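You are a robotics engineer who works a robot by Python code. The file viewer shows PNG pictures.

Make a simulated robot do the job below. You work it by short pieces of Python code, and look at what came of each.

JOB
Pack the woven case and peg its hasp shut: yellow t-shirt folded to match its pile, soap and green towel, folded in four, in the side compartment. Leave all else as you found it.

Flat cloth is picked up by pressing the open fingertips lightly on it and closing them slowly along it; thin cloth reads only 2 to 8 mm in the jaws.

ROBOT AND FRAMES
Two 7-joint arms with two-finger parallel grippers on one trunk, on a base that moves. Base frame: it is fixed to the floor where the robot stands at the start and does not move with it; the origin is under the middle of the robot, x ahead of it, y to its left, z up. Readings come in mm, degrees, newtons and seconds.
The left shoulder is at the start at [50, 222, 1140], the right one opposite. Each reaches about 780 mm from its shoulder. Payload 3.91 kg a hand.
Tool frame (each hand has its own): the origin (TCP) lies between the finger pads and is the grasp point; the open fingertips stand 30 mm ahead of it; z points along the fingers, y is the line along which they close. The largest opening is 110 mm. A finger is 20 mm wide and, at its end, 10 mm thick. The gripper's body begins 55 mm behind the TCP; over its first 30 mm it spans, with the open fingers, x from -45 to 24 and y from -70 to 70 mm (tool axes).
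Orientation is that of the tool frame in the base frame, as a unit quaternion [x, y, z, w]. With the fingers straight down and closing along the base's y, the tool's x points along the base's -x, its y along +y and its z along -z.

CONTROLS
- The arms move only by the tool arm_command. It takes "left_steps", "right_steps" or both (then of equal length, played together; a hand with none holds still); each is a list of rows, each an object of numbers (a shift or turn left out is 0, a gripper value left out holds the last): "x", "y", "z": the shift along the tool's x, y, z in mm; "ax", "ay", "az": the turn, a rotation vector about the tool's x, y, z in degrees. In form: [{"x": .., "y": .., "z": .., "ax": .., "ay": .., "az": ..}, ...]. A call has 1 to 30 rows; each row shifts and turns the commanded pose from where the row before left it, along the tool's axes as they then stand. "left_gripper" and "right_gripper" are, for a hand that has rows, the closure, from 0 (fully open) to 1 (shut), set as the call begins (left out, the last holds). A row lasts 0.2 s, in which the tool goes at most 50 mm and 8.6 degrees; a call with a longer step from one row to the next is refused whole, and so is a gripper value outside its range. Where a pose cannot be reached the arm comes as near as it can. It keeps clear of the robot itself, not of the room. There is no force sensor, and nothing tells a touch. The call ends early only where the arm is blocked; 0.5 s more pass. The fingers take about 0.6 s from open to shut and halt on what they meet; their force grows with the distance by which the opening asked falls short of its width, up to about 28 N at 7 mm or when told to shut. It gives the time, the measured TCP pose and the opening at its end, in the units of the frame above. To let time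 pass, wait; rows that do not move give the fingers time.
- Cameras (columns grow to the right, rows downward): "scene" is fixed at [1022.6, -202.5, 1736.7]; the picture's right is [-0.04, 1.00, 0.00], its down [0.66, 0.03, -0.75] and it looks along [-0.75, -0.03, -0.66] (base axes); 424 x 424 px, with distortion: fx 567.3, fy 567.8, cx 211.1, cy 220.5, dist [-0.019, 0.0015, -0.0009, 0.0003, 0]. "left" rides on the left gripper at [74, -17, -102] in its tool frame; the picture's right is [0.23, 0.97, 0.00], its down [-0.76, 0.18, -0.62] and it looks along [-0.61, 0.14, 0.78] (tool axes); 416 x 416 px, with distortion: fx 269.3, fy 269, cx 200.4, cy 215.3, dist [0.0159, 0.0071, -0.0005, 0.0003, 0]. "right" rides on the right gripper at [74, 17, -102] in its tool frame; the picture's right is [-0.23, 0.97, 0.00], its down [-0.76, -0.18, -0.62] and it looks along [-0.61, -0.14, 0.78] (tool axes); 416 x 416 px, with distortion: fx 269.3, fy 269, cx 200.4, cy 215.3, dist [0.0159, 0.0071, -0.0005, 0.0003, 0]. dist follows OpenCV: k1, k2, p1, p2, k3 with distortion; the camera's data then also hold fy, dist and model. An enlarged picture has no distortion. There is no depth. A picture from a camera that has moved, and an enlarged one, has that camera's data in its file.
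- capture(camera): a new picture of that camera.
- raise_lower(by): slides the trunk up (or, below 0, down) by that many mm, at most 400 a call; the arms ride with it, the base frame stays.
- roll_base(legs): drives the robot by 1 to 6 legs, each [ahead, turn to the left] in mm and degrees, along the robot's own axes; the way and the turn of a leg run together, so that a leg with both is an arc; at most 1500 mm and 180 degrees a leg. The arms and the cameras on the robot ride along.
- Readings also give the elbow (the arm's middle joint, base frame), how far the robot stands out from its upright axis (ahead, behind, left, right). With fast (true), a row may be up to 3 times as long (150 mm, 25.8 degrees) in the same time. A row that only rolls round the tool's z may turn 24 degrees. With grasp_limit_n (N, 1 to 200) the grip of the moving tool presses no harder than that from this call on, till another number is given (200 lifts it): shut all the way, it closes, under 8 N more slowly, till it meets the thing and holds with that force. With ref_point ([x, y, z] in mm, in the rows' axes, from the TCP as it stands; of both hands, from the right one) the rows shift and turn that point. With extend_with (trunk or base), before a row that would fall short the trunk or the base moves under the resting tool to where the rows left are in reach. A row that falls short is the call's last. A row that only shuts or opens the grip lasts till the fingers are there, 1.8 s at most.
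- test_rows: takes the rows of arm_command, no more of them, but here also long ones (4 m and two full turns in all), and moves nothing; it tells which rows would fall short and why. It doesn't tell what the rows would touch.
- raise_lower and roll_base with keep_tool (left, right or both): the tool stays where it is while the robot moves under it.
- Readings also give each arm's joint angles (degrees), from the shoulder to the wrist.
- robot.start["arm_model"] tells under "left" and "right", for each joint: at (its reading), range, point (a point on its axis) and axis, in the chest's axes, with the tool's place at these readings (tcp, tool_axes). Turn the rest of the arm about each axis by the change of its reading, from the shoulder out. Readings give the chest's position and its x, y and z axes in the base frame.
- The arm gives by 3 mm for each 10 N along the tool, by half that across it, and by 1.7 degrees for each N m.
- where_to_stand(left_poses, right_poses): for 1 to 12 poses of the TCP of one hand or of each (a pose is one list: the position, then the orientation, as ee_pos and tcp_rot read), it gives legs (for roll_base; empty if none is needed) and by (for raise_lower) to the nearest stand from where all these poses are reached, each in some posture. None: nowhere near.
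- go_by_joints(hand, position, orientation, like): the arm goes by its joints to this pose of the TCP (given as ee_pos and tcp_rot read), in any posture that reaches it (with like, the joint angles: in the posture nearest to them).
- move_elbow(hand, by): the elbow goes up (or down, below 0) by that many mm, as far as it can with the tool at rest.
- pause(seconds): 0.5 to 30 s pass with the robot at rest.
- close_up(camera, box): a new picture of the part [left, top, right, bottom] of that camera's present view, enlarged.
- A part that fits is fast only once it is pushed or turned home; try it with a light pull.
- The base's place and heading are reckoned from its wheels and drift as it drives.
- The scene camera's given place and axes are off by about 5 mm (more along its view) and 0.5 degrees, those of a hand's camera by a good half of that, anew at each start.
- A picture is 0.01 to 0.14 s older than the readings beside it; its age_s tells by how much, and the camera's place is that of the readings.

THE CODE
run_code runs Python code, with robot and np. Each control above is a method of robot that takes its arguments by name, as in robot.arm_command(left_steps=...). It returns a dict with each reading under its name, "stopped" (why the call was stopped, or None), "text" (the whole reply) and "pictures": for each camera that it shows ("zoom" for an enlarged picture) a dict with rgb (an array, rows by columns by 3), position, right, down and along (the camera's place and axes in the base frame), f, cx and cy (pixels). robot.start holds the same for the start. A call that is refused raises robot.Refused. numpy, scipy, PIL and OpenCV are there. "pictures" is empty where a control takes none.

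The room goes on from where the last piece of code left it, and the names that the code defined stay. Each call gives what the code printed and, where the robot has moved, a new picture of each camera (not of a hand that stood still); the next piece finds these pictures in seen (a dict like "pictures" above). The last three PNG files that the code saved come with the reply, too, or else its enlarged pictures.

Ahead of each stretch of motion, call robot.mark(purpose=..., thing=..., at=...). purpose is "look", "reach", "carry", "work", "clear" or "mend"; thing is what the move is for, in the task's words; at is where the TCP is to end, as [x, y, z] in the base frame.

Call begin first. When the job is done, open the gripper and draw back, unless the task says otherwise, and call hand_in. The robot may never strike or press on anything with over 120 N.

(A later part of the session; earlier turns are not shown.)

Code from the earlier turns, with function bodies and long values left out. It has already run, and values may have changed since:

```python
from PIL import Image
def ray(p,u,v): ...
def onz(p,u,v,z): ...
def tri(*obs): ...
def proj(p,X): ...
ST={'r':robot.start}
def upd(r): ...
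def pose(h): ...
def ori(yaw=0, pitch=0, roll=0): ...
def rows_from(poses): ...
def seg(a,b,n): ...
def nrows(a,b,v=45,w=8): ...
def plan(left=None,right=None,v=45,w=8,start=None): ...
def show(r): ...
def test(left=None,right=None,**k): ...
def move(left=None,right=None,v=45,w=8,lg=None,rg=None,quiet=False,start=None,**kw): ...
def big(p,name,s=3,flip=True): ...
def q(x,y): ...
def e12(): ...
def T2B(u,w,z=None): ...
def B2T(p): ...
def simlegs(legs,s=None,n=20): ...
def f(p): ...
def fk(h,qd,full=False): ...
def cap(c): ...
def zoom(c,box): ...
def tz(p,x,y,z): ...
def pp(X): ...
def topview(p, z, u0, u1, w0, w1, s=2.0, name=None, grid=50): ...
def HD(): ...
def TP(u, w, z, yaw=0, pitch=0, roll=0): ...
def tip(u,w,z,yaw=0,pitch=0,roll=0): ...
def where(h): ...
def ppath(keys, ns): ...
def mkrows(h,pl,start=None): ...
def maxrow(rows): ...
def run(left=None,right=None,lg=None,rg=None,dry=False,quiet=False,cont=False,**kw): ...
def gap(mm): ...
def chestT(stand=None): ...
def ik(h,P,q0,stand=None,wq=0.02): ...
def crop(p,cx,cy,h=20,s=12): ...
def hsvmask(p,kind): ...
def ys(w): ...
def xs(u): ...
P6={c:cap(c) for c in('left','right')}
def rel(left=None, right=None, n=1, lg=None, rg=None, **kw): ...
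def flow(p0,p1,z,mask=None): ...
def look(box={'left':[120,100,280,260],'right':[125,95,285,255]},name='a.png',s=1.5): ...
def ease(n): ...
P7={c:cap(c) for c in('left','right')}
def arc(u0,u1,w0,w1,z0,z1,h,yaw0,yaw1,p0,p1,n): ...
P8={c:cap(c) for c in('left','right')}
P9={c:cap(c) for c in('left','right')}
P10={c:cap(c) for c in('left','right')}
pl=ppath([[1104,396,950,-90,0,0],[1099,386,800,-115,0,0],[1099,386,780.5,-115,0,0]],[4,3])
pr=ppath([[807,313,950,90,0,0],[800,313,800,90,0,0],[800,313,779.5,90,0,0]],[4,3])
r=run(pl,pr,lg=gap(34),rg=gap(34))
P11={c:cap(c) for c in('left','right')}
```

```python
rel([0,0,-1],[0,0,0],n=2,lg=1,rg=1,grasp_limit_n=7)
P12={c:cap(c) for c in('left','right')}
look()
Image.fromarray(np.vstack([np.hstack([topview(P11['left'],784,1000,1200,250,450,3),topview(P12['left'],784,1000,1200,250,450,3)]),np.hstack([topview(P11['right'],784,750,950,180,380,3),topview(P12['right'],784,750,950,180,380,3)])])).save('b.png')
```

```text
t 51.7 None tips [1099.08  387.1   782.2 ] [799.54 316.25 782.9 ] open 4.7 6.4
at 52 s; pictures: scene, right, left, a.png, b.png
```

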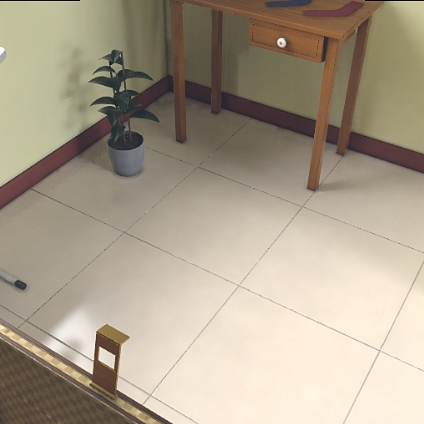

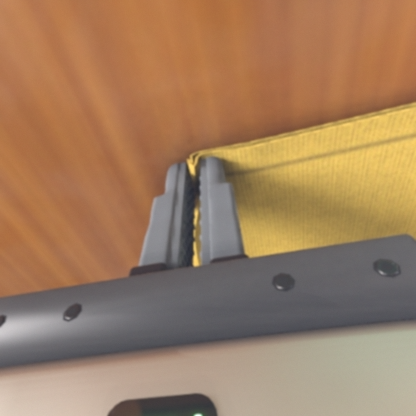

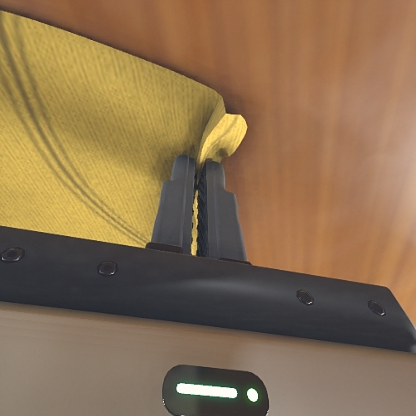

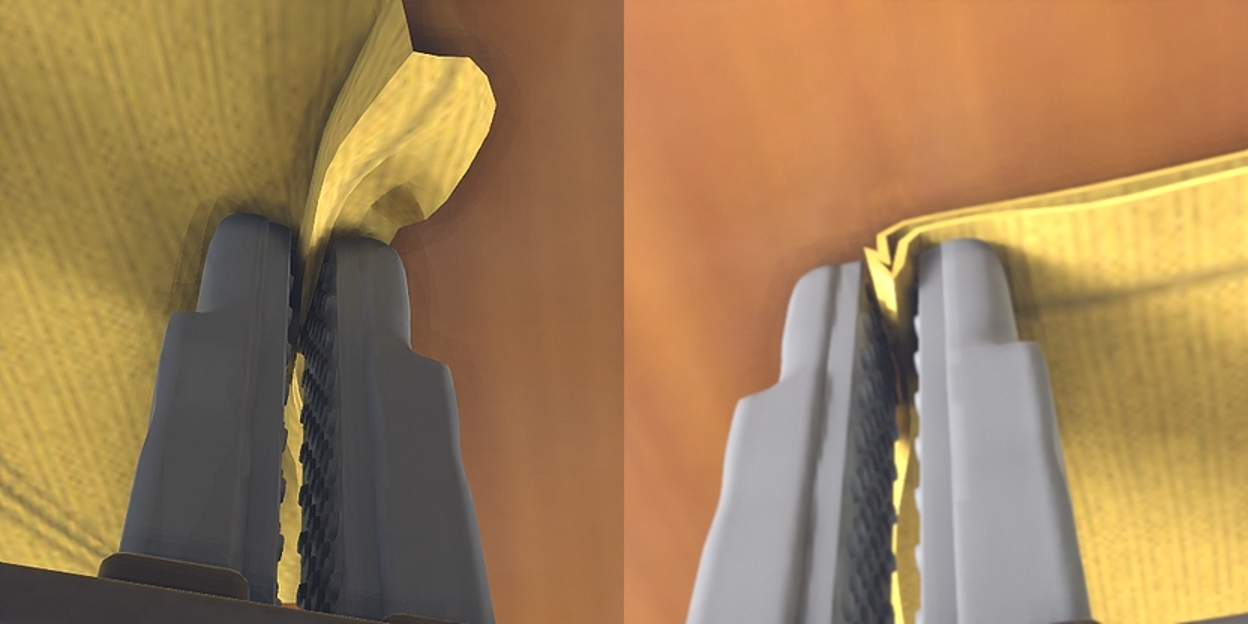

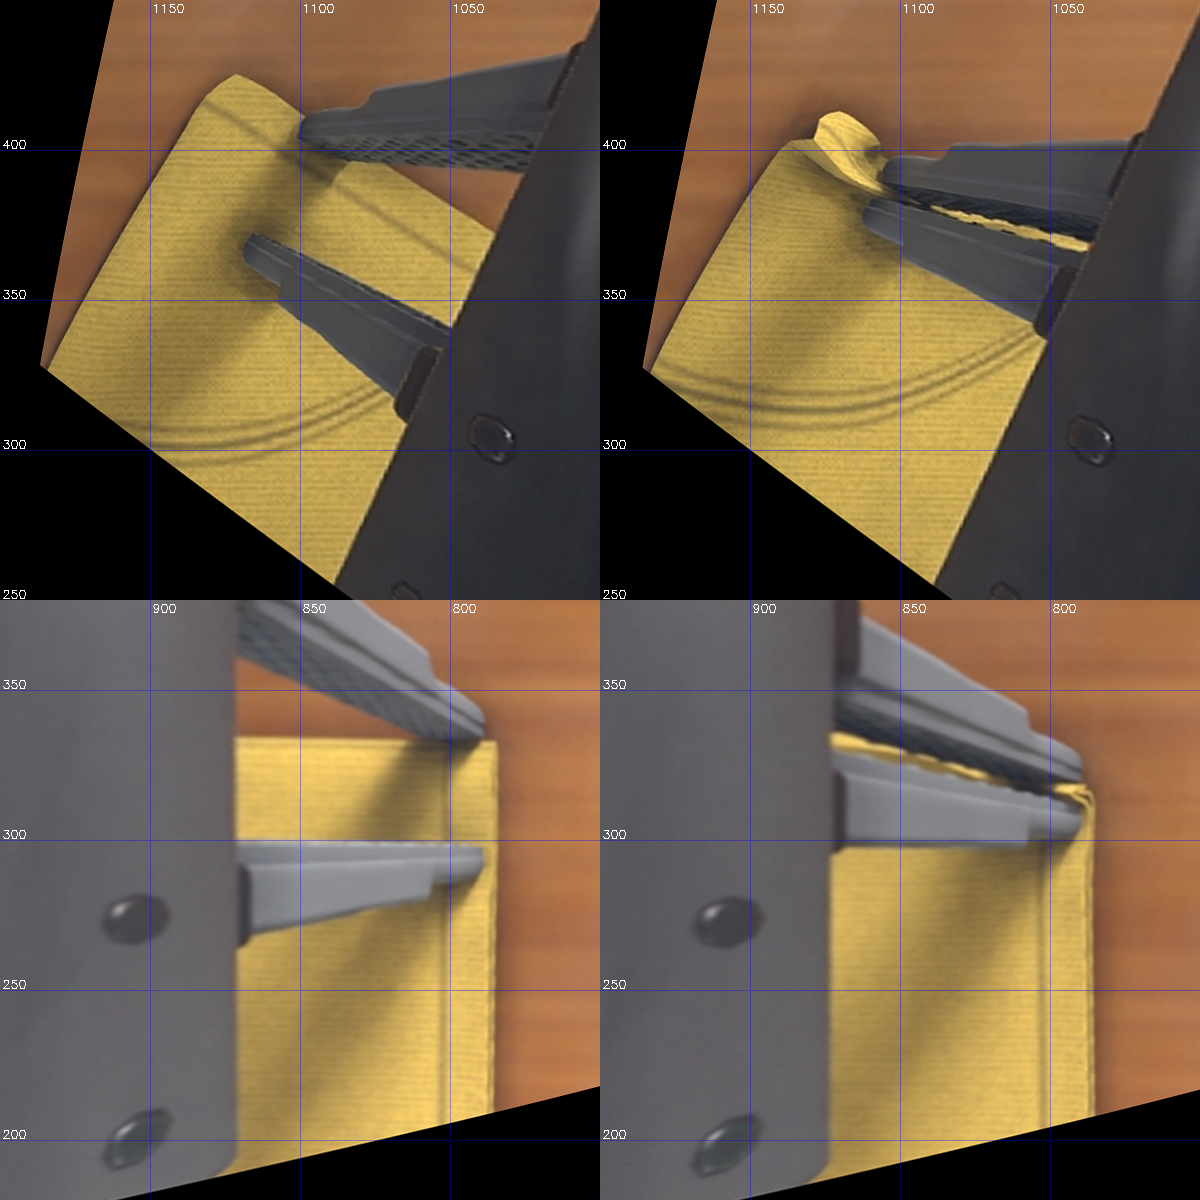

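```python
pl=[[1099,386,790,-115,0,0]]+arc(1099,1099,386,186,790,814,76,-115,-100,0,22,13)
pr=[[800,313,790,90,0,0]]+arc(800,800,313,247,790,800,25,90,90,0,22,13)
bl=ppath([[1099,186,814,-100,22,0],[1099,178,818,-100,22,0],[1099,162,815,-100,5,0],[1099,106,810,-105,-8,0]],[1,2,4])
br=ppath([[800,247,800,90,22,0],[800,239,805,90,22,0],[800,225,803,90,5,0],[800,178,802,90,-8,0]],[1,2,4])
run(pl+bl,pr+br,dry=True);
```

```text
{'left': (21, (np.float64(25.3), np.float64(8.5))), 'right': (21, (np.float64(10.1), np.float64(8.5)))}
every row is in reach
at 52 s; pictures: scene
```

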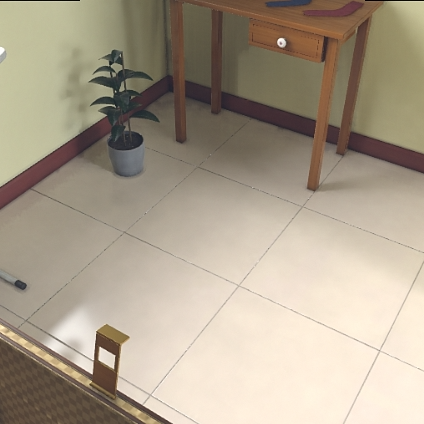

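```python
robot.mark(purpose='work',thing='yellow t-shirt (fold the far side in)',at=tip(*pl[-1])[0].tolist())
r=run(pl,pr,lg=1,rg=1,grasp_limit_n=25,cont=True)
P13={c:cap(c) for c in('left','right')}
Image.fromarray(np.hstack([topview(P13['left'],786,980,1230,50,380,2.5),topview(P13['right'],786,720,970,50,380,2.5)])).save('b.png')
```

```text
t 55.1 stopped None
  left [1660.3, -775.7, 843.0] [0.923, -0.336, -0.03, 0.187] open 3.5 J [65.8, 46.1, -94.4, 133.5, -139.1, 86.2, 170.3] elb [1953.4, -833.9, 1046.3]
  right [1366.9, -683.0, 829.2] [0.251, 0.949, -0.185, -0.047] open 3.7 J [72.9, 48.3, -99.2, 121.6, -133.8, 73.4, 171.9] elb [1212.1, -415.0, 1071.5]
  base [1711.7, -410.8, -119.5] chest [1710.9, -409.5, 1138.5] out [438.0, 293.0, 483.0, 494.0]
  tips [1098.94  184.53  815.15] [798.05 248.94 801.39]
at 55 s; pictures: scene, right, left, b.png
```

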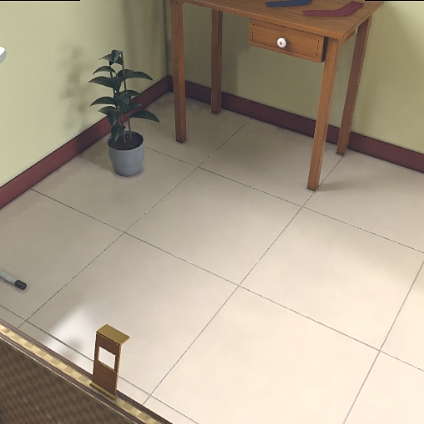

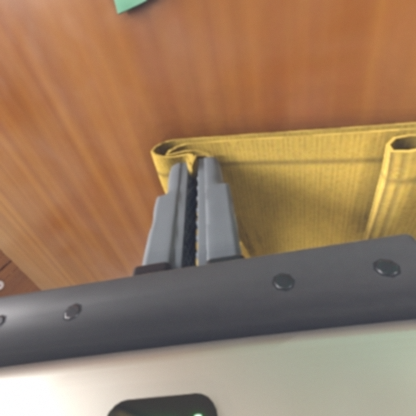

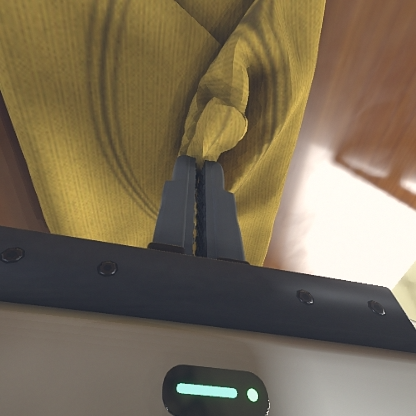

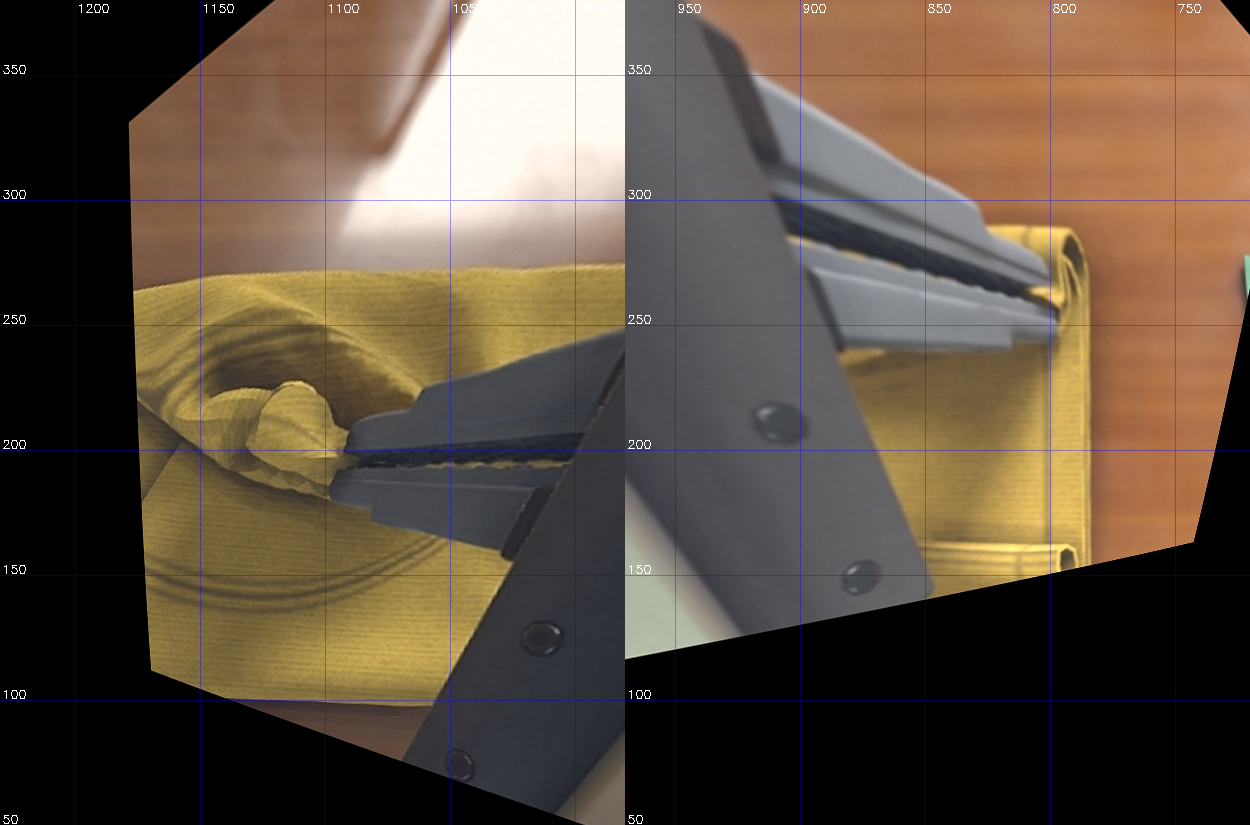

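```python
r=run([[1099,186,814,-100,22,0]],[[800,237,800,90,22,0]],cont=True,quiet=True)
robot.mark(purpose='work',thing='yellow t-shirt (smooth the folded side)',at=tip(*bl[-1])[0].tolist())
r=run([[1099,182,816,-100,22,0],[1099,178,818,-100,22,0]],[[800,233,803,90,22,0],[800,229,805,90,22,0]],lg=gap(34),rg=gap(34),cont=True,quiet=True)
bl=ppath([[1099,178,818,-100,22,0],[1102,162,815,-100,5,0],[1108,106,810,-105,-8,0]],[3,5])
br=ppath([[800,229,805,90,22,0],[800,217,803,90,5,0],[800,180,803,90,-8,0]],[3,5])
r=run(bl,br,cont=True)
look({'left':[130,20,400,290],'right':[20,20,290,290]});
```

```text
t 59.4 stopped None
  left [1700.6, -725.7, 840.7] [0.924, -0.377, 0.009, -0.067] open 34.5 J [63.6, 47.6, -86.8, 129.1, -106.4, 89.7, 156.4] elb [1966.4, -834.1, 1044.5]
  right [1392.6, -637.5, 834.1] [0.256, 0.964, 0.068, 0.02] open 33.7 J [70.6, 45.7, -89.9, 112.9, -100.3, 85.5, 157.5] elb [1213.5, -424.1, 1065.7]
  base [1711.7, -410.8, -119.5] chest [1710.4, -409.5, 1139.0] out [431.0, 293.0, 488.0, 480.0]
  tips [1109.2   105.95  810.97] [797.94 181.2  804.4 ]
at 59 s; pictures: scene, right, left, a.png
```

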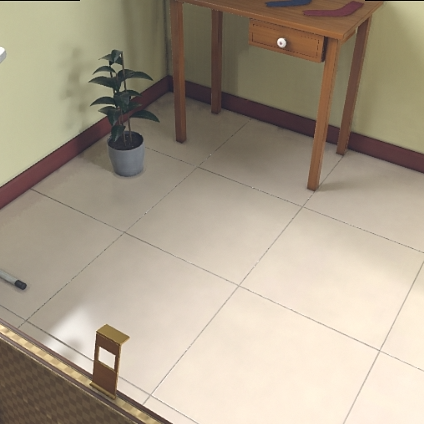

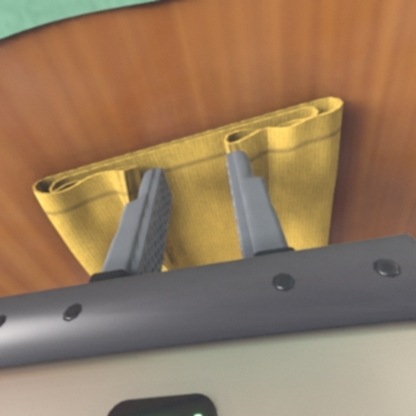

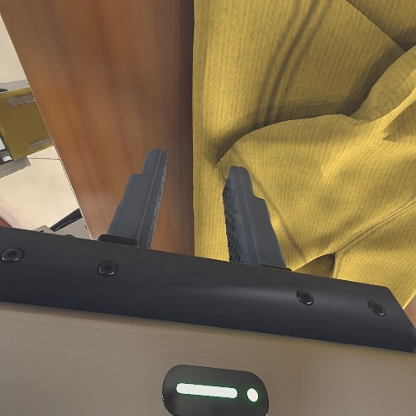

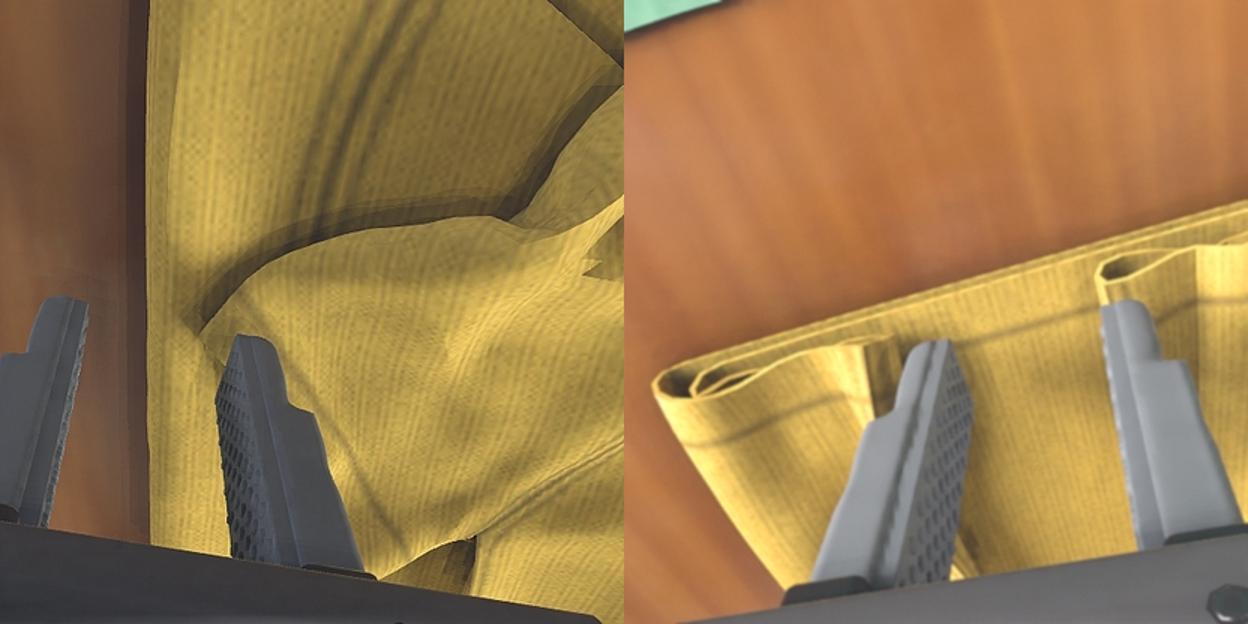

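```python
pl=ppath([[1108,106,810,-105,-8,0],[1104,115,850,-112,-5,0],[1040,250,975,-180,0,0]],[2,9])
pr=ppath([[800,180,803,90,-8,0],[800,176,843,97,-5,0],[806,118,900,180,14,0]],[2,9])
run(pl,pr,dry=True)
hl=ppath([[1040,250,975,-180,0,0],[812,259,860,-180,0,0],[812,259,785,-180,0,0]],[2,1])
hr=ppath([[806,118,900,180,14,0],[812,115,860,180,14,0],[812,115,787,180,14,0]],[2,1])
fl=arc(812,1150,259,259,790,825,140,-180,-180,0,0,10); fr=arc(812,1150,115,115,790,825,140,180,180,14,14,10)
run(pl+hl+fl+[[1215,259,825,-180,0,0]],pr+hr+fr+[[1215,115,825,180,14,0]],dry=True);
```

```text
{'left': (11, (np.float64(21.5), np.float64(7.6))), 'right': (11, (np.float64(20.3), np.float64(9.5)))}
right hand would fall short: row 10, 11 (row 10: joint 4 at its end (1 is at the shoulder); short by 6.0 mm and 5.0 degrees; the last pose is in reach with the trunk moved by 100.0 mm; with extend_with the robot looks for a place from which the rows are in reach)
{'left': (25, (np.float64(127.8), np.float64(7.6))), 'right': (25, (np.float64(73.0), np.float64(9.5)))}
right hand would fall short: row 10, 11, 12, 13, 16, 25 (row 10: joint 4 at its end (1 is at the shoulder); short by 6.0 mm and 5.0 degrees; no clear posture reaches the last pose from here; with extend_with the robot looks for a place from which the rows are in reach)
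at 59 s; pictures: scene
```

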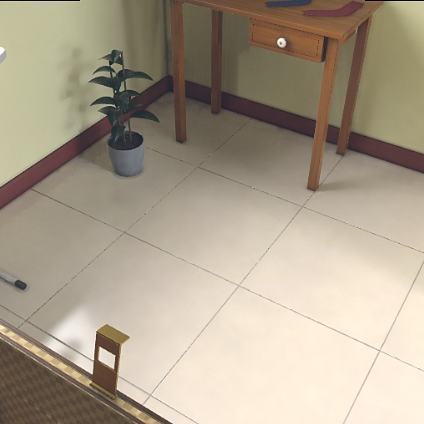

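```python
def shifted(pl,dw=0,du=0): return [[p[0]+du,p[1]+dw]+list(p[2:]) for p in pl]
def halfplan(pn,pf):
    pl=ppath([[1108,106,810,-105,-8,0],[1104,115,850,-112,-5,0],[1040,250,975,-180,0,0]],[1,4])
    pr=ppath([[800,180,803,90,-8,0],[800,176,843,97,-5,0],[806,118,870,180,pn,0]],[1,4])
    hl=ppath([[1040,250,975,-180,0,0],[812,259,860,-180,pf,0],[812,259,785,-180,pf,0]],[2,1])
    hr=ppath([[806,118,870,180,pn,0],[812,115,840,180,pn,0],[812,115,787,180,pn,0]],[2,1])
    fl=arc(812,1150,259,259,790,825,130,-180,-180,pf,pf,12); fr=arc(812,1150,115,115,790,825,130,180,180,pn,pn,12)
    el=[[1180,259,825,-180,pf,8],[1215,259,822,-180,pf,15],[1150,259,900,-180,pf,8],[1010,259,795,-180,pf,0]]
    er=[[1180,115,825,180,pn,8],[1215,115,822,180,pn,15],[1150,115,900,180,pn,8],[1010,115,795,180,pn,0]]
    return pl+hl+fl+el,pr+hr+fr+er
for dw,pn,pf in((30,14,0),(30,16,5),(45,16,6),(30,10,3)):
    a,b=halfplan(pn,pf); print(dw,pn,pf); run(shifted(a,dw),shifted(b,dw),dry=True)
```

```text
30 14 0
{'left': (24, (np.float64(171.5), np.float64(17.0))), 'right': (24, (np.float64(171.6), np.float64(21.3)))}
every row is in reach
30 16 5
{'left': (24, (np.float64(171.5), np.float64(17.0))), 'right': (24, (np.float64(171.6), np.float64(21.4)))}
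every row is in reach
45 16 6
{'left': (24, (np.float64(171.5), np.float64(17.0))), 'right': (24, (np.float64(171.6), np.float64(21.4)))}
every row is in reach
30 10 3
{'left': (24, (np.float64(171.5), np.float64(17.0))), 'right': (24, (np.float64(171.6), np.float64(21.1)))}
every row is in reach
at 59 s; pictures: scene
```

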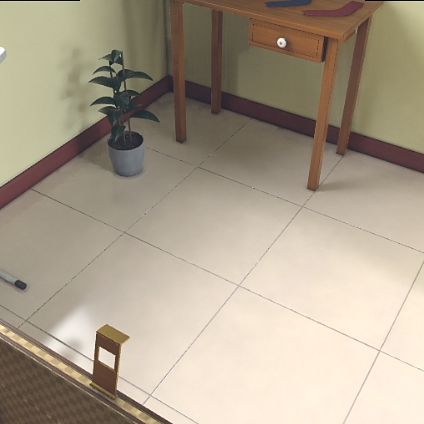

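```python
robot.mark(purpose='reach',thing='yellow t-shirt (hem)',at=tip(806,118,870,180,14)[0].tolist())
pl=ppath([[1108,106,810,-105,-8,0],[1104,118,850,-112,-5,0],[1040,285,985,-180,0,0]],[2,11])
pr=ppath([[800,180,803,90,-8,0],[800,180,843,97,-5,0],[806,150,875,180,14,0]],[2,11])
r=run(pl,pr,cont=True,lg=gap(44),rg=gap(44))
r=upd(robot.roll_base(legs=[[-30,0]])); show(r); print(B2T(ST['r']['robot x, y, heading'][:2]),where('left'),where('right'))
LAST={}
P14={c:cap(c) for c in('left','right')}
topview(P14['left'],788,750,1280,40,340,2.3,'a.png');topview(P14['right'],788,720,920,20,260,4,'b.png');
```

```text
t 62.5 stopped None
  left [1555.5, -843.2, 1014.4] [-0.5, 0.866, 0.001, 0.001] open 44.6 J [93.3, 25.4, -81.1, 92.1, -86.5, 100.2, 67.0] elb [1836.7, -860.4, 1152.1]
  right [1420.5, -605.1, 902.5] [-0.5, 0.857, -0.061, -0.104] open 43.7 J [83.5, 51.7, -95.5, 141.2, -114.7, 86.5, 90.7] elb [1200.1, -405.9, 1109.9]
  base [1711.8, -410.8, -119.5] chest [1709.7, -410.1, 1132.2] out [555.0, 293.0, 396.0, 504.0]
  tips [1041.04  283.75  984.4 ] [806.1  150.67 873.37]
t 63.5 stopped None
  left [1569.5, -816.8, 1016.2] [-0.503, 0.864, 0.0, 0.0] open 44.6 J [93.4, 25.5, -81.0, 92.2, -86.4, 100.3, 67.2] elb [1854.1, -830.6, 1152.3]
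  right [1435.7, -578.9, 905.2] [-0.5, 0.858, -0.062, -0.104] open 43.7 J [83.8, 51.8, -95.3, 141.2, -114.2, 86.6, 90.7] elb [1218.7, -379.0, 1109.4]
  base [1724.7, -383.7, -119.6] chest [1725.9, -383.1, 1132.7] out [555.0, 293.0, 396.0, 505.0]
[ 961.21 -199.28] [1040.19  253.96  986.2 ] [806.43 120.41 876.08]
at 64 s; pictures: scene, right, left, a.png, b.png
```

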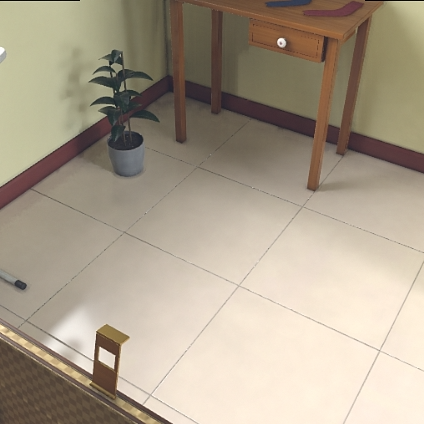

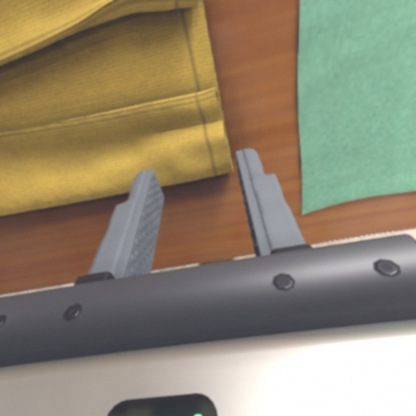

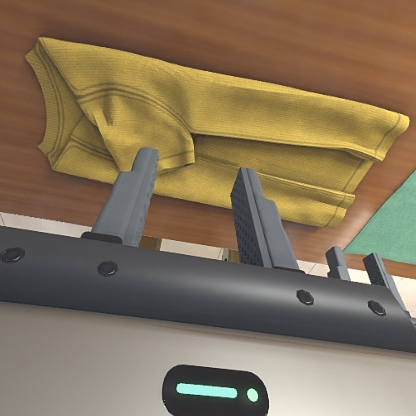

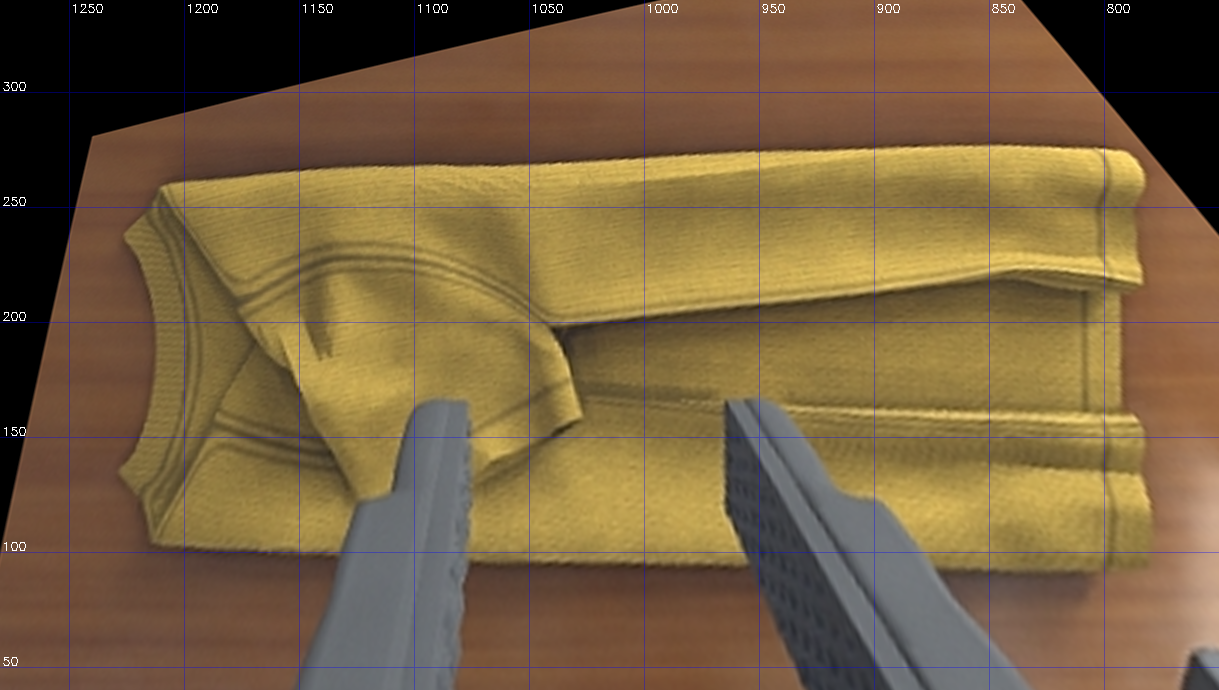

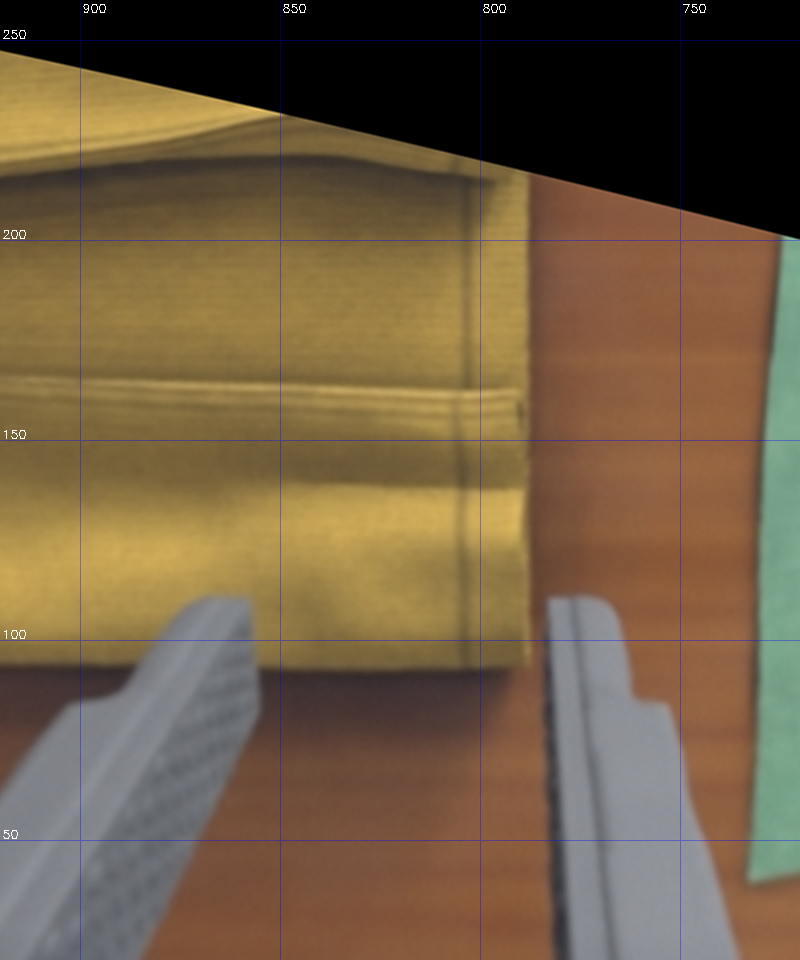

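```python
robot.mark(purpose='reach',thing='yellow t-shirt (hem)',at=tip(817,257,784,180,0)[0].tolist())
pl=ppath([[1040,254,986,-180,0,0],[850,257,870,-180,0,0],[817,257,815,-180,0,0],[817,257,784,-180,0,0]],[5,2,3])
pr=ppath([[806,120,876,180,14,0],[815,115,845,180,14,0],[817,114,817,180,14,0],[817,114,786,180,14,0]],[5,2,3])
r=run(pl,pr)
P15={c:cap(c) for c in('left','right')}
look();
```

```text
t 66.0 stopped None
  left [1374.7, -708.6, 816.4] [-0.503, 0.864, 0.0, 0.0] open 44.6 J [74.0, -21.0, -95.0, 40.0, -100.3, 79.0, 62.6] elb [1657.2, -700.4, 1063.6]
  right [1447.6, -578.0, 814.7] [-0.5, 0.858, -0.062, -0.104] open 43.6 J [71.2, 47.1, -105.5, 134.2, -134.3, 79.6, 94.5] elb [1228.8, -393.9, 1063.5]
  base [1724.7, -383.6, -119.6] chest [1725.7, -382.0, 1139.4] out [557.0, 293.0, 293.0, 492.0]
  tips [817.37 256.1  786.4 ] [816.33 113.75 785.58]
at 66 s; pictures: scene, right, left, a.png
```

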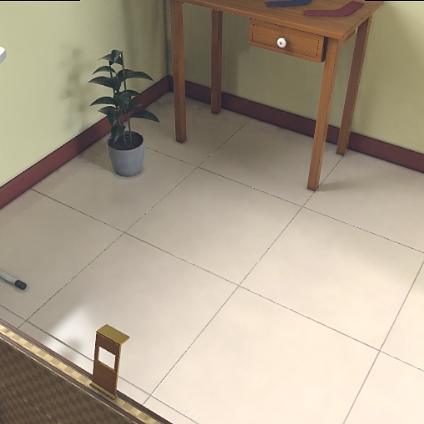

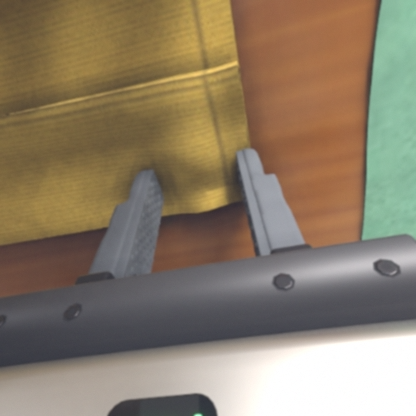

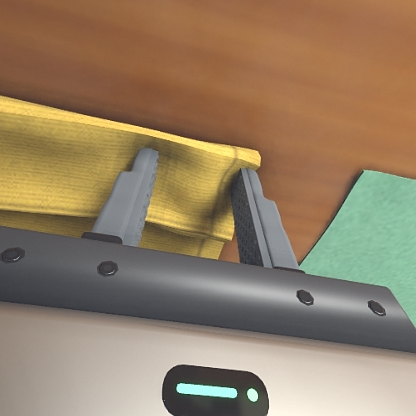

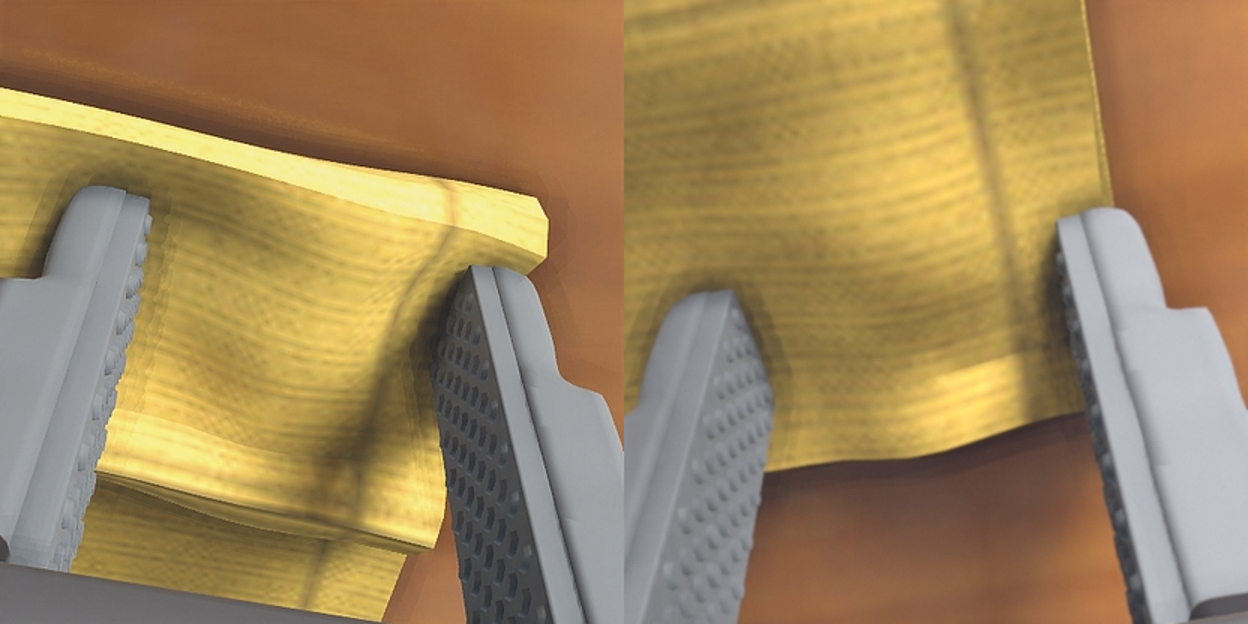

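```python
rel([0,0,-1],[0,0,-3.5]); cur={c:cap(c) for c in('left','right')}
fl_=[flow(P15[c],cur[c],782) for c in cur]; print(fl_)
if fl_[1][0][2]>-2.2:
    rel([0,0,0],[0,0,0],n=2,lg=1,rg=1,grasp_limit_n=7)
P16={c:cap(c) for c in('left','right')}
look();
```

```text
t 66.5 None tips [817.37 255.8  784.6 ] [818.22 113.41 785.51] open 44.6 43.7
[(array([ 0.08, -0.05, -0.79]), 96, np.float64(0.17)), (array([ 0.25, -0.27, -0.65]), 80, np.float64(0.16))]
t 69.9 None tips [817.92 255.86 785.2 ] [818.34 114.03 786.51] open 10.3 8.6
at 70 s; pictures: scene, right, left, a.png
```

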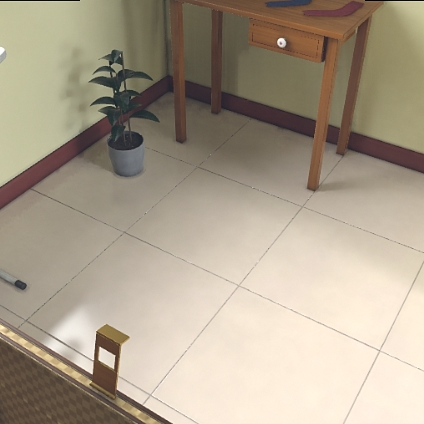

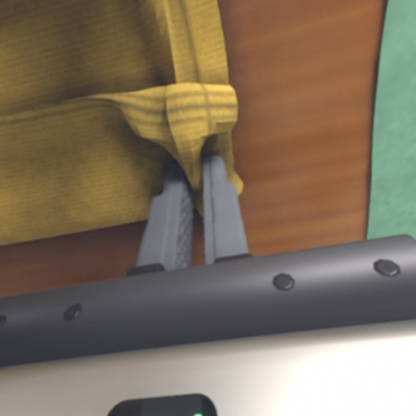

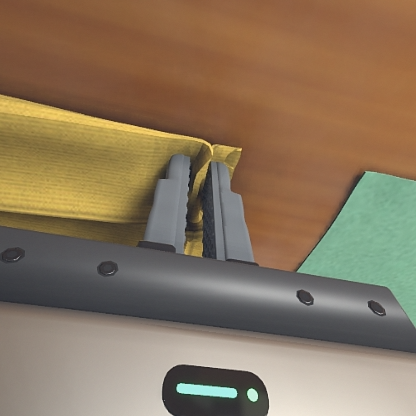

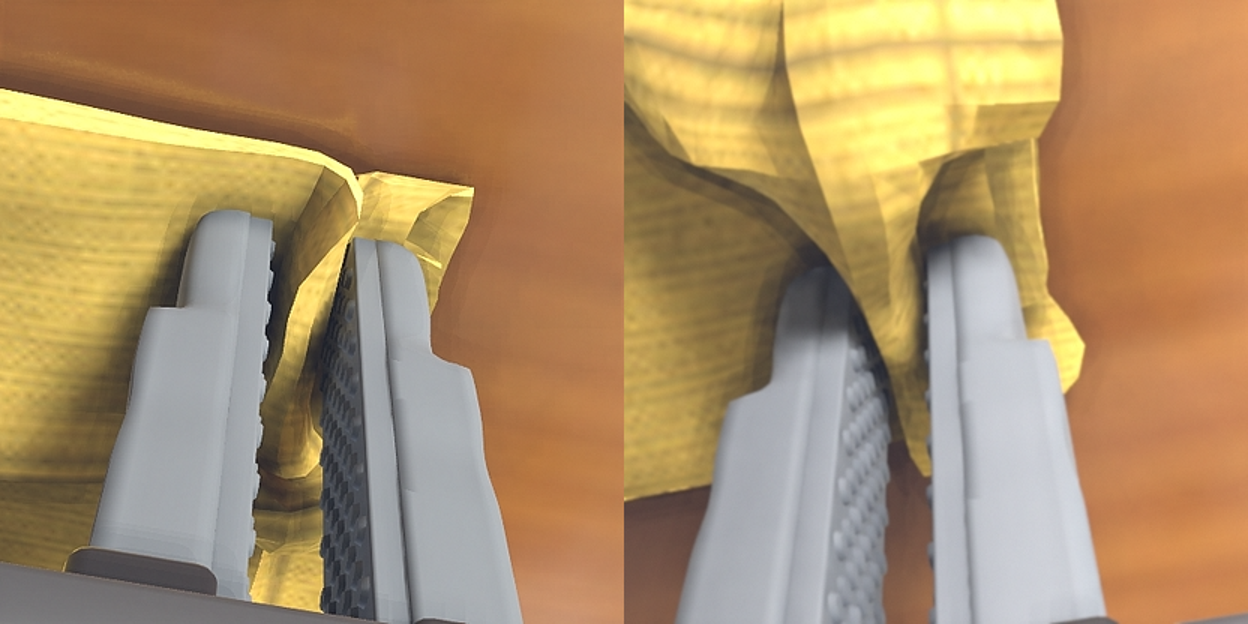

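```python
def sarc(a,b,h,n):
    a=np.array(a,float);b=np.array(b,float);out=[]
    for s in ease(n):
        p=a+(b-a)*s; p[2]+=h*np.sin(np.pi*s); out.append(list(p))
    return out
pl=[[818,257,793,-180,0,0]]+sarc([818,257,793,-180,0,0],[1149,255,832,-180,0,-18],120,18)
pr=[[818,114,794,180,14,0]]+sarc([818,114,794,180,14,0],[1149,116,832,180,14,-18],120,18)
bl=ppath([[1149,255,832,-180,0,-18],[1158,255,836,-180,0,-18],[1178,255,830,-180,0,-3],[1228,255,822,-180,0,10]],[1,2,3])
br=ppath([[1149,116,832,180,14,-18],[1158,116,836,180,14,-18],[1178,116,830,180,14,-3],[1228,116,822,180,14,10]],[1,2,3])
run(pl+bl,pr+br,dry=True);
```

```text
{'left': (25, (np.float64(29.3), np.float64(7.5))), 'right': (25, (np.float64(29.2), np.float64(7.5)))}
right hand would fall short: row 16, 17, 18, 19, 20 (row 16: joint 2 at its end (1 is at the shoulder); short by 9.0 mm and 0.0 degrees; no clear posture reaches the last pose from here; it does with the tool turned by [-16.0, -25.0, 7.0] degrees about the base axes; with extend_with the robot looks for a place from which the rows are in reach)
at 70 s; pictures: scene
```

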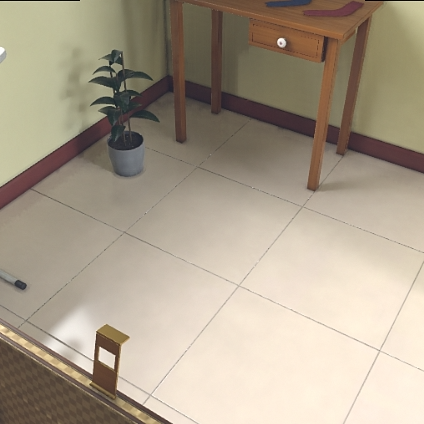

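```python
def hf(ro,pn=14):
    pl=[[818,257,793,-180,0,0]]+sarc([818,257,793,-180,0,0],[1149,255,832,-180,0,ro],120,18)
    pr=[[818,114,794,180,14,0]]+sarc([818,114,794,180,14,0],[1149,116,832,180,pn,ro],120,18)
    bl=ppath([[1149,255,832,-180,0,ro],[1158,255,834,-180,0,ro],[1178,255,829,-180,0,4],[1228,255,822,-180,0,16]],[1,2,3])
    br=ppath([[1149,116,832,180,pn,ro],[1158,116,834,180,pn,ro],[1178,116,829,180,pn,4],[1228,116,822,180,pn,16]],[1,2,3])
    return pl,pr,bl,br
for ro in(-8,-4,0):
    pl,pr,bl,br=hf(ro); print(ro); run(pl+bl,pr+br,dry=True)
```

```text
-8
{'left': (25, (np.float64(29.0), np.float64(6.0))), 'right': (25, (np.float64(29.0), np.float64(6.0)))}
right hand would fall short: row 18, 19, 20 (row 18: joint 2 at its end (1 is at the shoulder); short by 5.0 mm and 0.0 degrees; no clear posture reaches the last pose from here; it does with the tool turned by [-8.0, -12.0, 3.0] degrees about the base axes; with extend_with the robot looks for a place from which the rows are in reach)
-4
{'left': (25, (np.float64(28.9), np.float64(4.0))), 'right': (25, (np.float64(28.9), np.float64(4.0)))}
right hand would fall short: row 20 (row 20: joint 2 at its end (1 is at the shoulder); short by 9.0 mm and 0.0 degrees; no clear posture reaches the last pose from here; it does with the tool turned by [-8.0, -12.0, 3.0] degrees about the base axes; with extend_with the robot looks for a place from which the rows are in reach)
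0
{'left': (25, (np.float64(28.8), np.float64(4.0))), 'right': (25, (np.float64(28.8), np.float64(4.0)))}
right hand would fall short: row 24, 25 (row 24: the arm would meet the robot's body; short by 14.0 mm and 4.0 degrees; no clear posture reaches the last pose from here; it does with the tool turned by [-8.0, -12.0, 3.0] degrees about the base axes; with extend_with the robot looks for a place from which the rows are in reach)
at 70 s; pictures: scene
```

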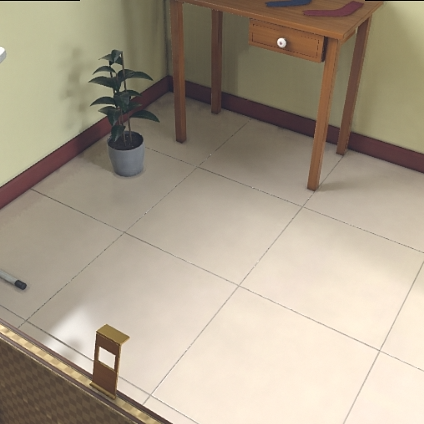

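```python
def hf(ro,pn,pf,r2=10,ue=1225):
    pl=[[818,257,793,-180,0,0]]+sarc([818,257,793,-180,0,0],[1149,255,832,-180,pf,ro],120,18)
    pr=[[818,114,794,180,14,0]]+sarc([818,114,794,180,14,0],[1149,116,832,180,pn,ro],120,18)
    bl=ppath([[1149,255,832,-180,pf,ro],[1158,255,835,-180,pf,ro],[1178,255,829,-180,pf,2],[ue,255,822,-180,pf,r2]],[1,2,3])
    br=ppath([[1149,116,832,180,pn,ro],[1158,116,835,180,pn,ro],[1178,116,829,180,pn,2],[ue,116,822,180,pn,r2]],[1,2,3])
    return pl,pr,bl,br
for a in((-8,0,-14,12),(-5,0,-14,16),(-10,-5,-19,12)):
    pl,pr,bl,br=hf(*a); print(a); run(pl+bl,pr+br,dry=True)
```

```text
(-8, 0, -14, 12)
{'left': (25, (np.float64(29.0), np.float64(5.0))), 'right': (25, (np.float64(29.1), np.float64(5.0)))}
right hand would fall short: row 18, 19, 20 (row 18: joint 2 at its end (1 is at the shoulder); short by 4.0 mm and 0.0 degrees; no clear posture reaches the last pose from here; it does with the tool turned by [-29.0, -8.0, -4.0] degrees about the base axes; with extend_with the robot looks for a place from which the rows are in reach)
(-5, 0, -14, 16)
{'left': (25, (np.float64(28.9), np.float64(4.7))), 'right': (25, (np.float64(29.0), np.float64(4.7)))}
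right hand would fall short: row 20 (row 20: joint 2 at its end (1 is at the shoulder); short by 10.0 mm and 0.0 degrees; the last pose is in reach with the trunk moved by -150.0 mm; with extend_with the robot looks for a place from which the rows are in reach)
(-10, -5, -19, 12)
{'left': (25, (np.float64(29.0), np.float64(6.0))), 'right': (25, (np.float64(29.1), np.float64(6.0)))}
right hand would fall short: row 18, 19, 20 (row 18: joint 2 at its end (1 is at the shoulder); short by 14.0 mm and 1.0 degrees; no clear posture reaches the last pose from here; it does with the tool turned by [-28.0, -8.0, -6.0] degrees about the base axes; with extend_with the robot looks for a place from which the rows are in reach)
at 70 s; pictures: scene
```

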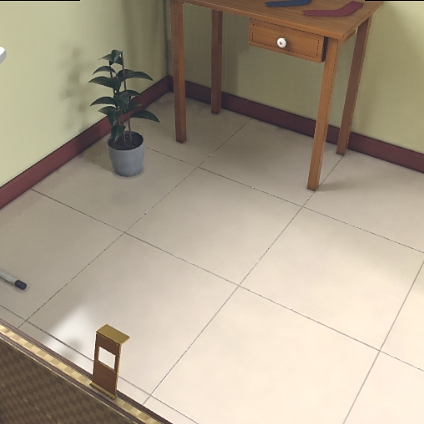

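```python
pl=[[818,257,793,-180,0,0]]+sarc([818,257,793,-180,0,0],[1149,255,832,-180,-6,3],120,18)
pr=[[818,114,794,180,14,0]]+sarc([818,114,794,180,14,0],[1149,116,832,180,8,3],120,18)
bl=ppath([[1149,255,832,-180,-6,3],[1158,255,834,-180,-6,5],[1224,255,828,-180,-6,23]],[1,5])
br=ppath([[1149,116,832,180,8,3],[1158,116,834,180,8,5],[1224,116,828,180,8,23]],[1,5])
t=run(pl+bl,pr+br,dry=True)
if 'every row' in t['text']:
    robot.mark(purpose='work',thing='yellow t-shirt (fold in half)',at=tip(*pl[-1])[0].tolist())
    r=run(pl,pr,lg=1,rg=1,grasp_limit_n=25,cont=True)
    P17={c:cap(c) for c in('left','right')}
    Image.fromarray(np.hstack([topview(P17['left'],795,960,1280,40,340,2),topview(P17['right'],795,960,1280,40,340,2)])).save('b.png')
```

```text
{'left': (25, (np.float64(28.8), np.float64(3.6))), 'right': (25, (np.float64(28.8), np.float64(3.6)))}
every row is in reach
t 74.1 stopped None
  left [1661.6, -873.5, 861.1] [-0.503, 0.863, 0.003, 0.058] open 6.1 J [78.7, 38.5, -90.7, 90.9, -96.2, 88.3, 52.9] elb [1922.5, -831.2, 1091.5]
  right [1731.8, -746.7, 859.9] [-0.498, 0.864, -0.057, -0.049] open 5.0 J [75.7, -17.9, -95.7, 81.2, -111.8, 85.5, 101.2] elb [1470.8, -603.6, 1068.4]
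  base [1724.8, -383.6, -119.6] chest [1725.6, -382.4, 1139.0] out [570.0, 293.0, 454.0, 293.0]
  tips [1149.87  254.68  831.3 ] [1148.14  117.1   830.24]
at 74 s; pictures: scene, right, left, b.png
```

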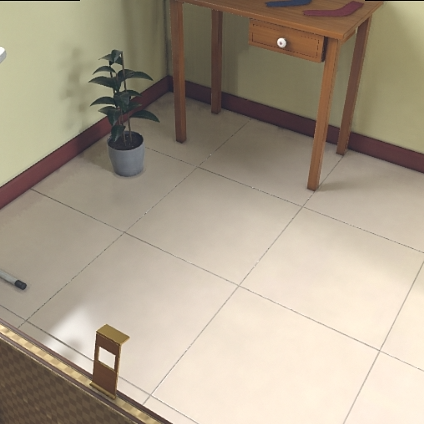

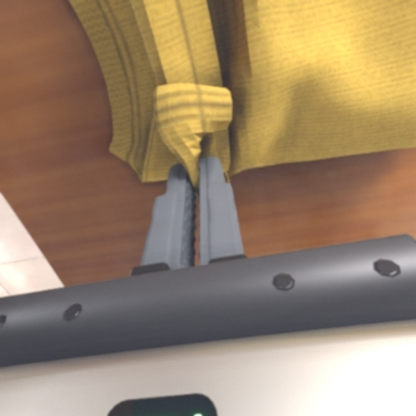

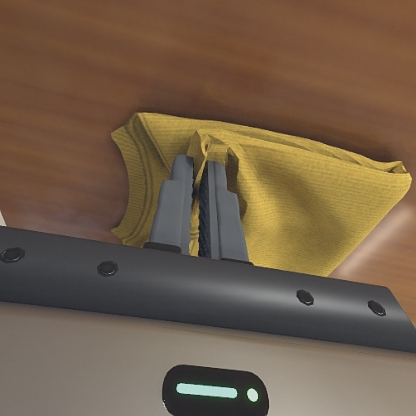

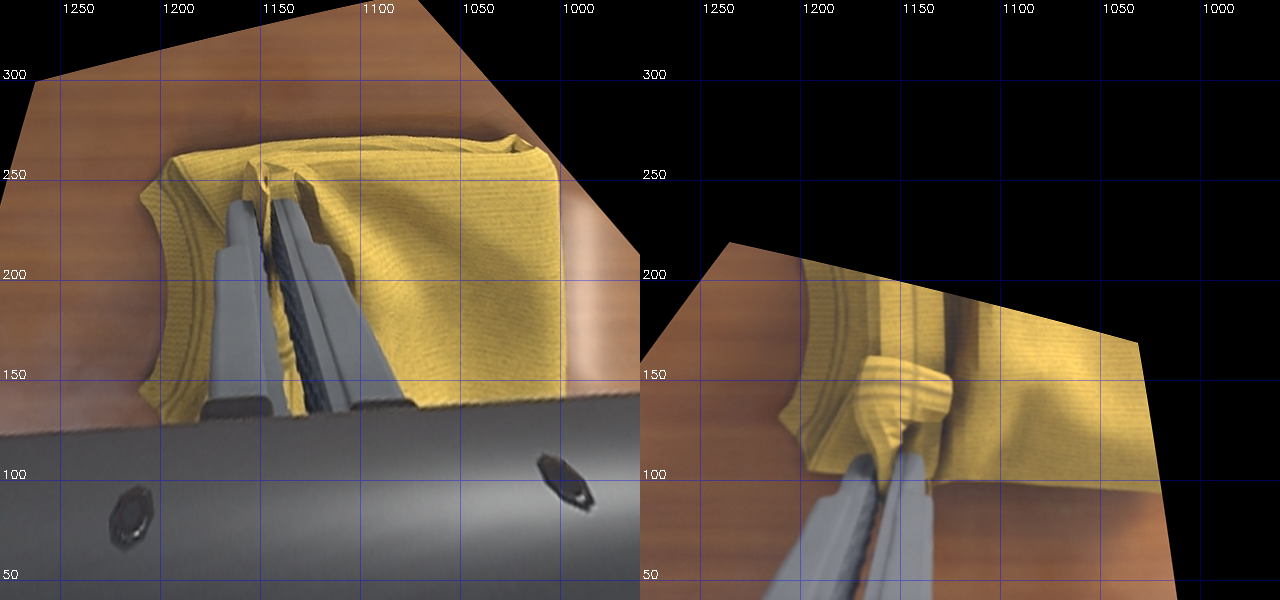

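```python
robot.mark(purpose='work',thing='yellow t-shirt (smooth the hem)',at=tip(*bl[-1])[0].tolist())
r=run([[1152,255,833,-180,-6,4],[1156,255,834,-180,-6,5]],[[1152,116,833,180,8,4],[1156,116,834,180,8,5]],lg=gap(40),rg=gap(40),cont=True,quiet=True)
bl=ppath([[1156,255,834,-180,-6,5],[1180,255,826,-180,-6,12],[1224,255,820,-180,-6,23]],[3,4])
br=ppath([[1156,116,834,180,8,5],[1180,116,827,180,8,12],[1224,116,821,180,8,23]],[3,4])
r=run(bl,br,cont=True)
look({'left':[130,20,400,290],'right':[130,0,400,270]});
```

```text
t 76.9 stopped None
  left [1718.2, -905.9, 847.8] [-0.501, 0.841, -0.143, 0.144] open 39.8 J [80.7, 37.4, -98.8, 88.8, -105.9, 97.4, 54.6] elb [1915.7, -828.3, 1097.2]
  right [1789.4, -778.3, 848.3] [-0.479, 0.853, -0.204, 0.042] open 40.2 J [69.1, -18.2, -95.0, 78.5, -121.5, 66.7, 102.3] elb [1476.8, -593.9, 1040.3]
  base [1724.7, -383.6, -119.6] chest [1725.5, -382.3, 1139.0] out [570.0, 293.0, 454.0, 293.0]
  tips [1224.99  254.78  820.27] [1223.9   115.94  820.9 ]
at 77 s; pictures: scene, right, left, a.png
```

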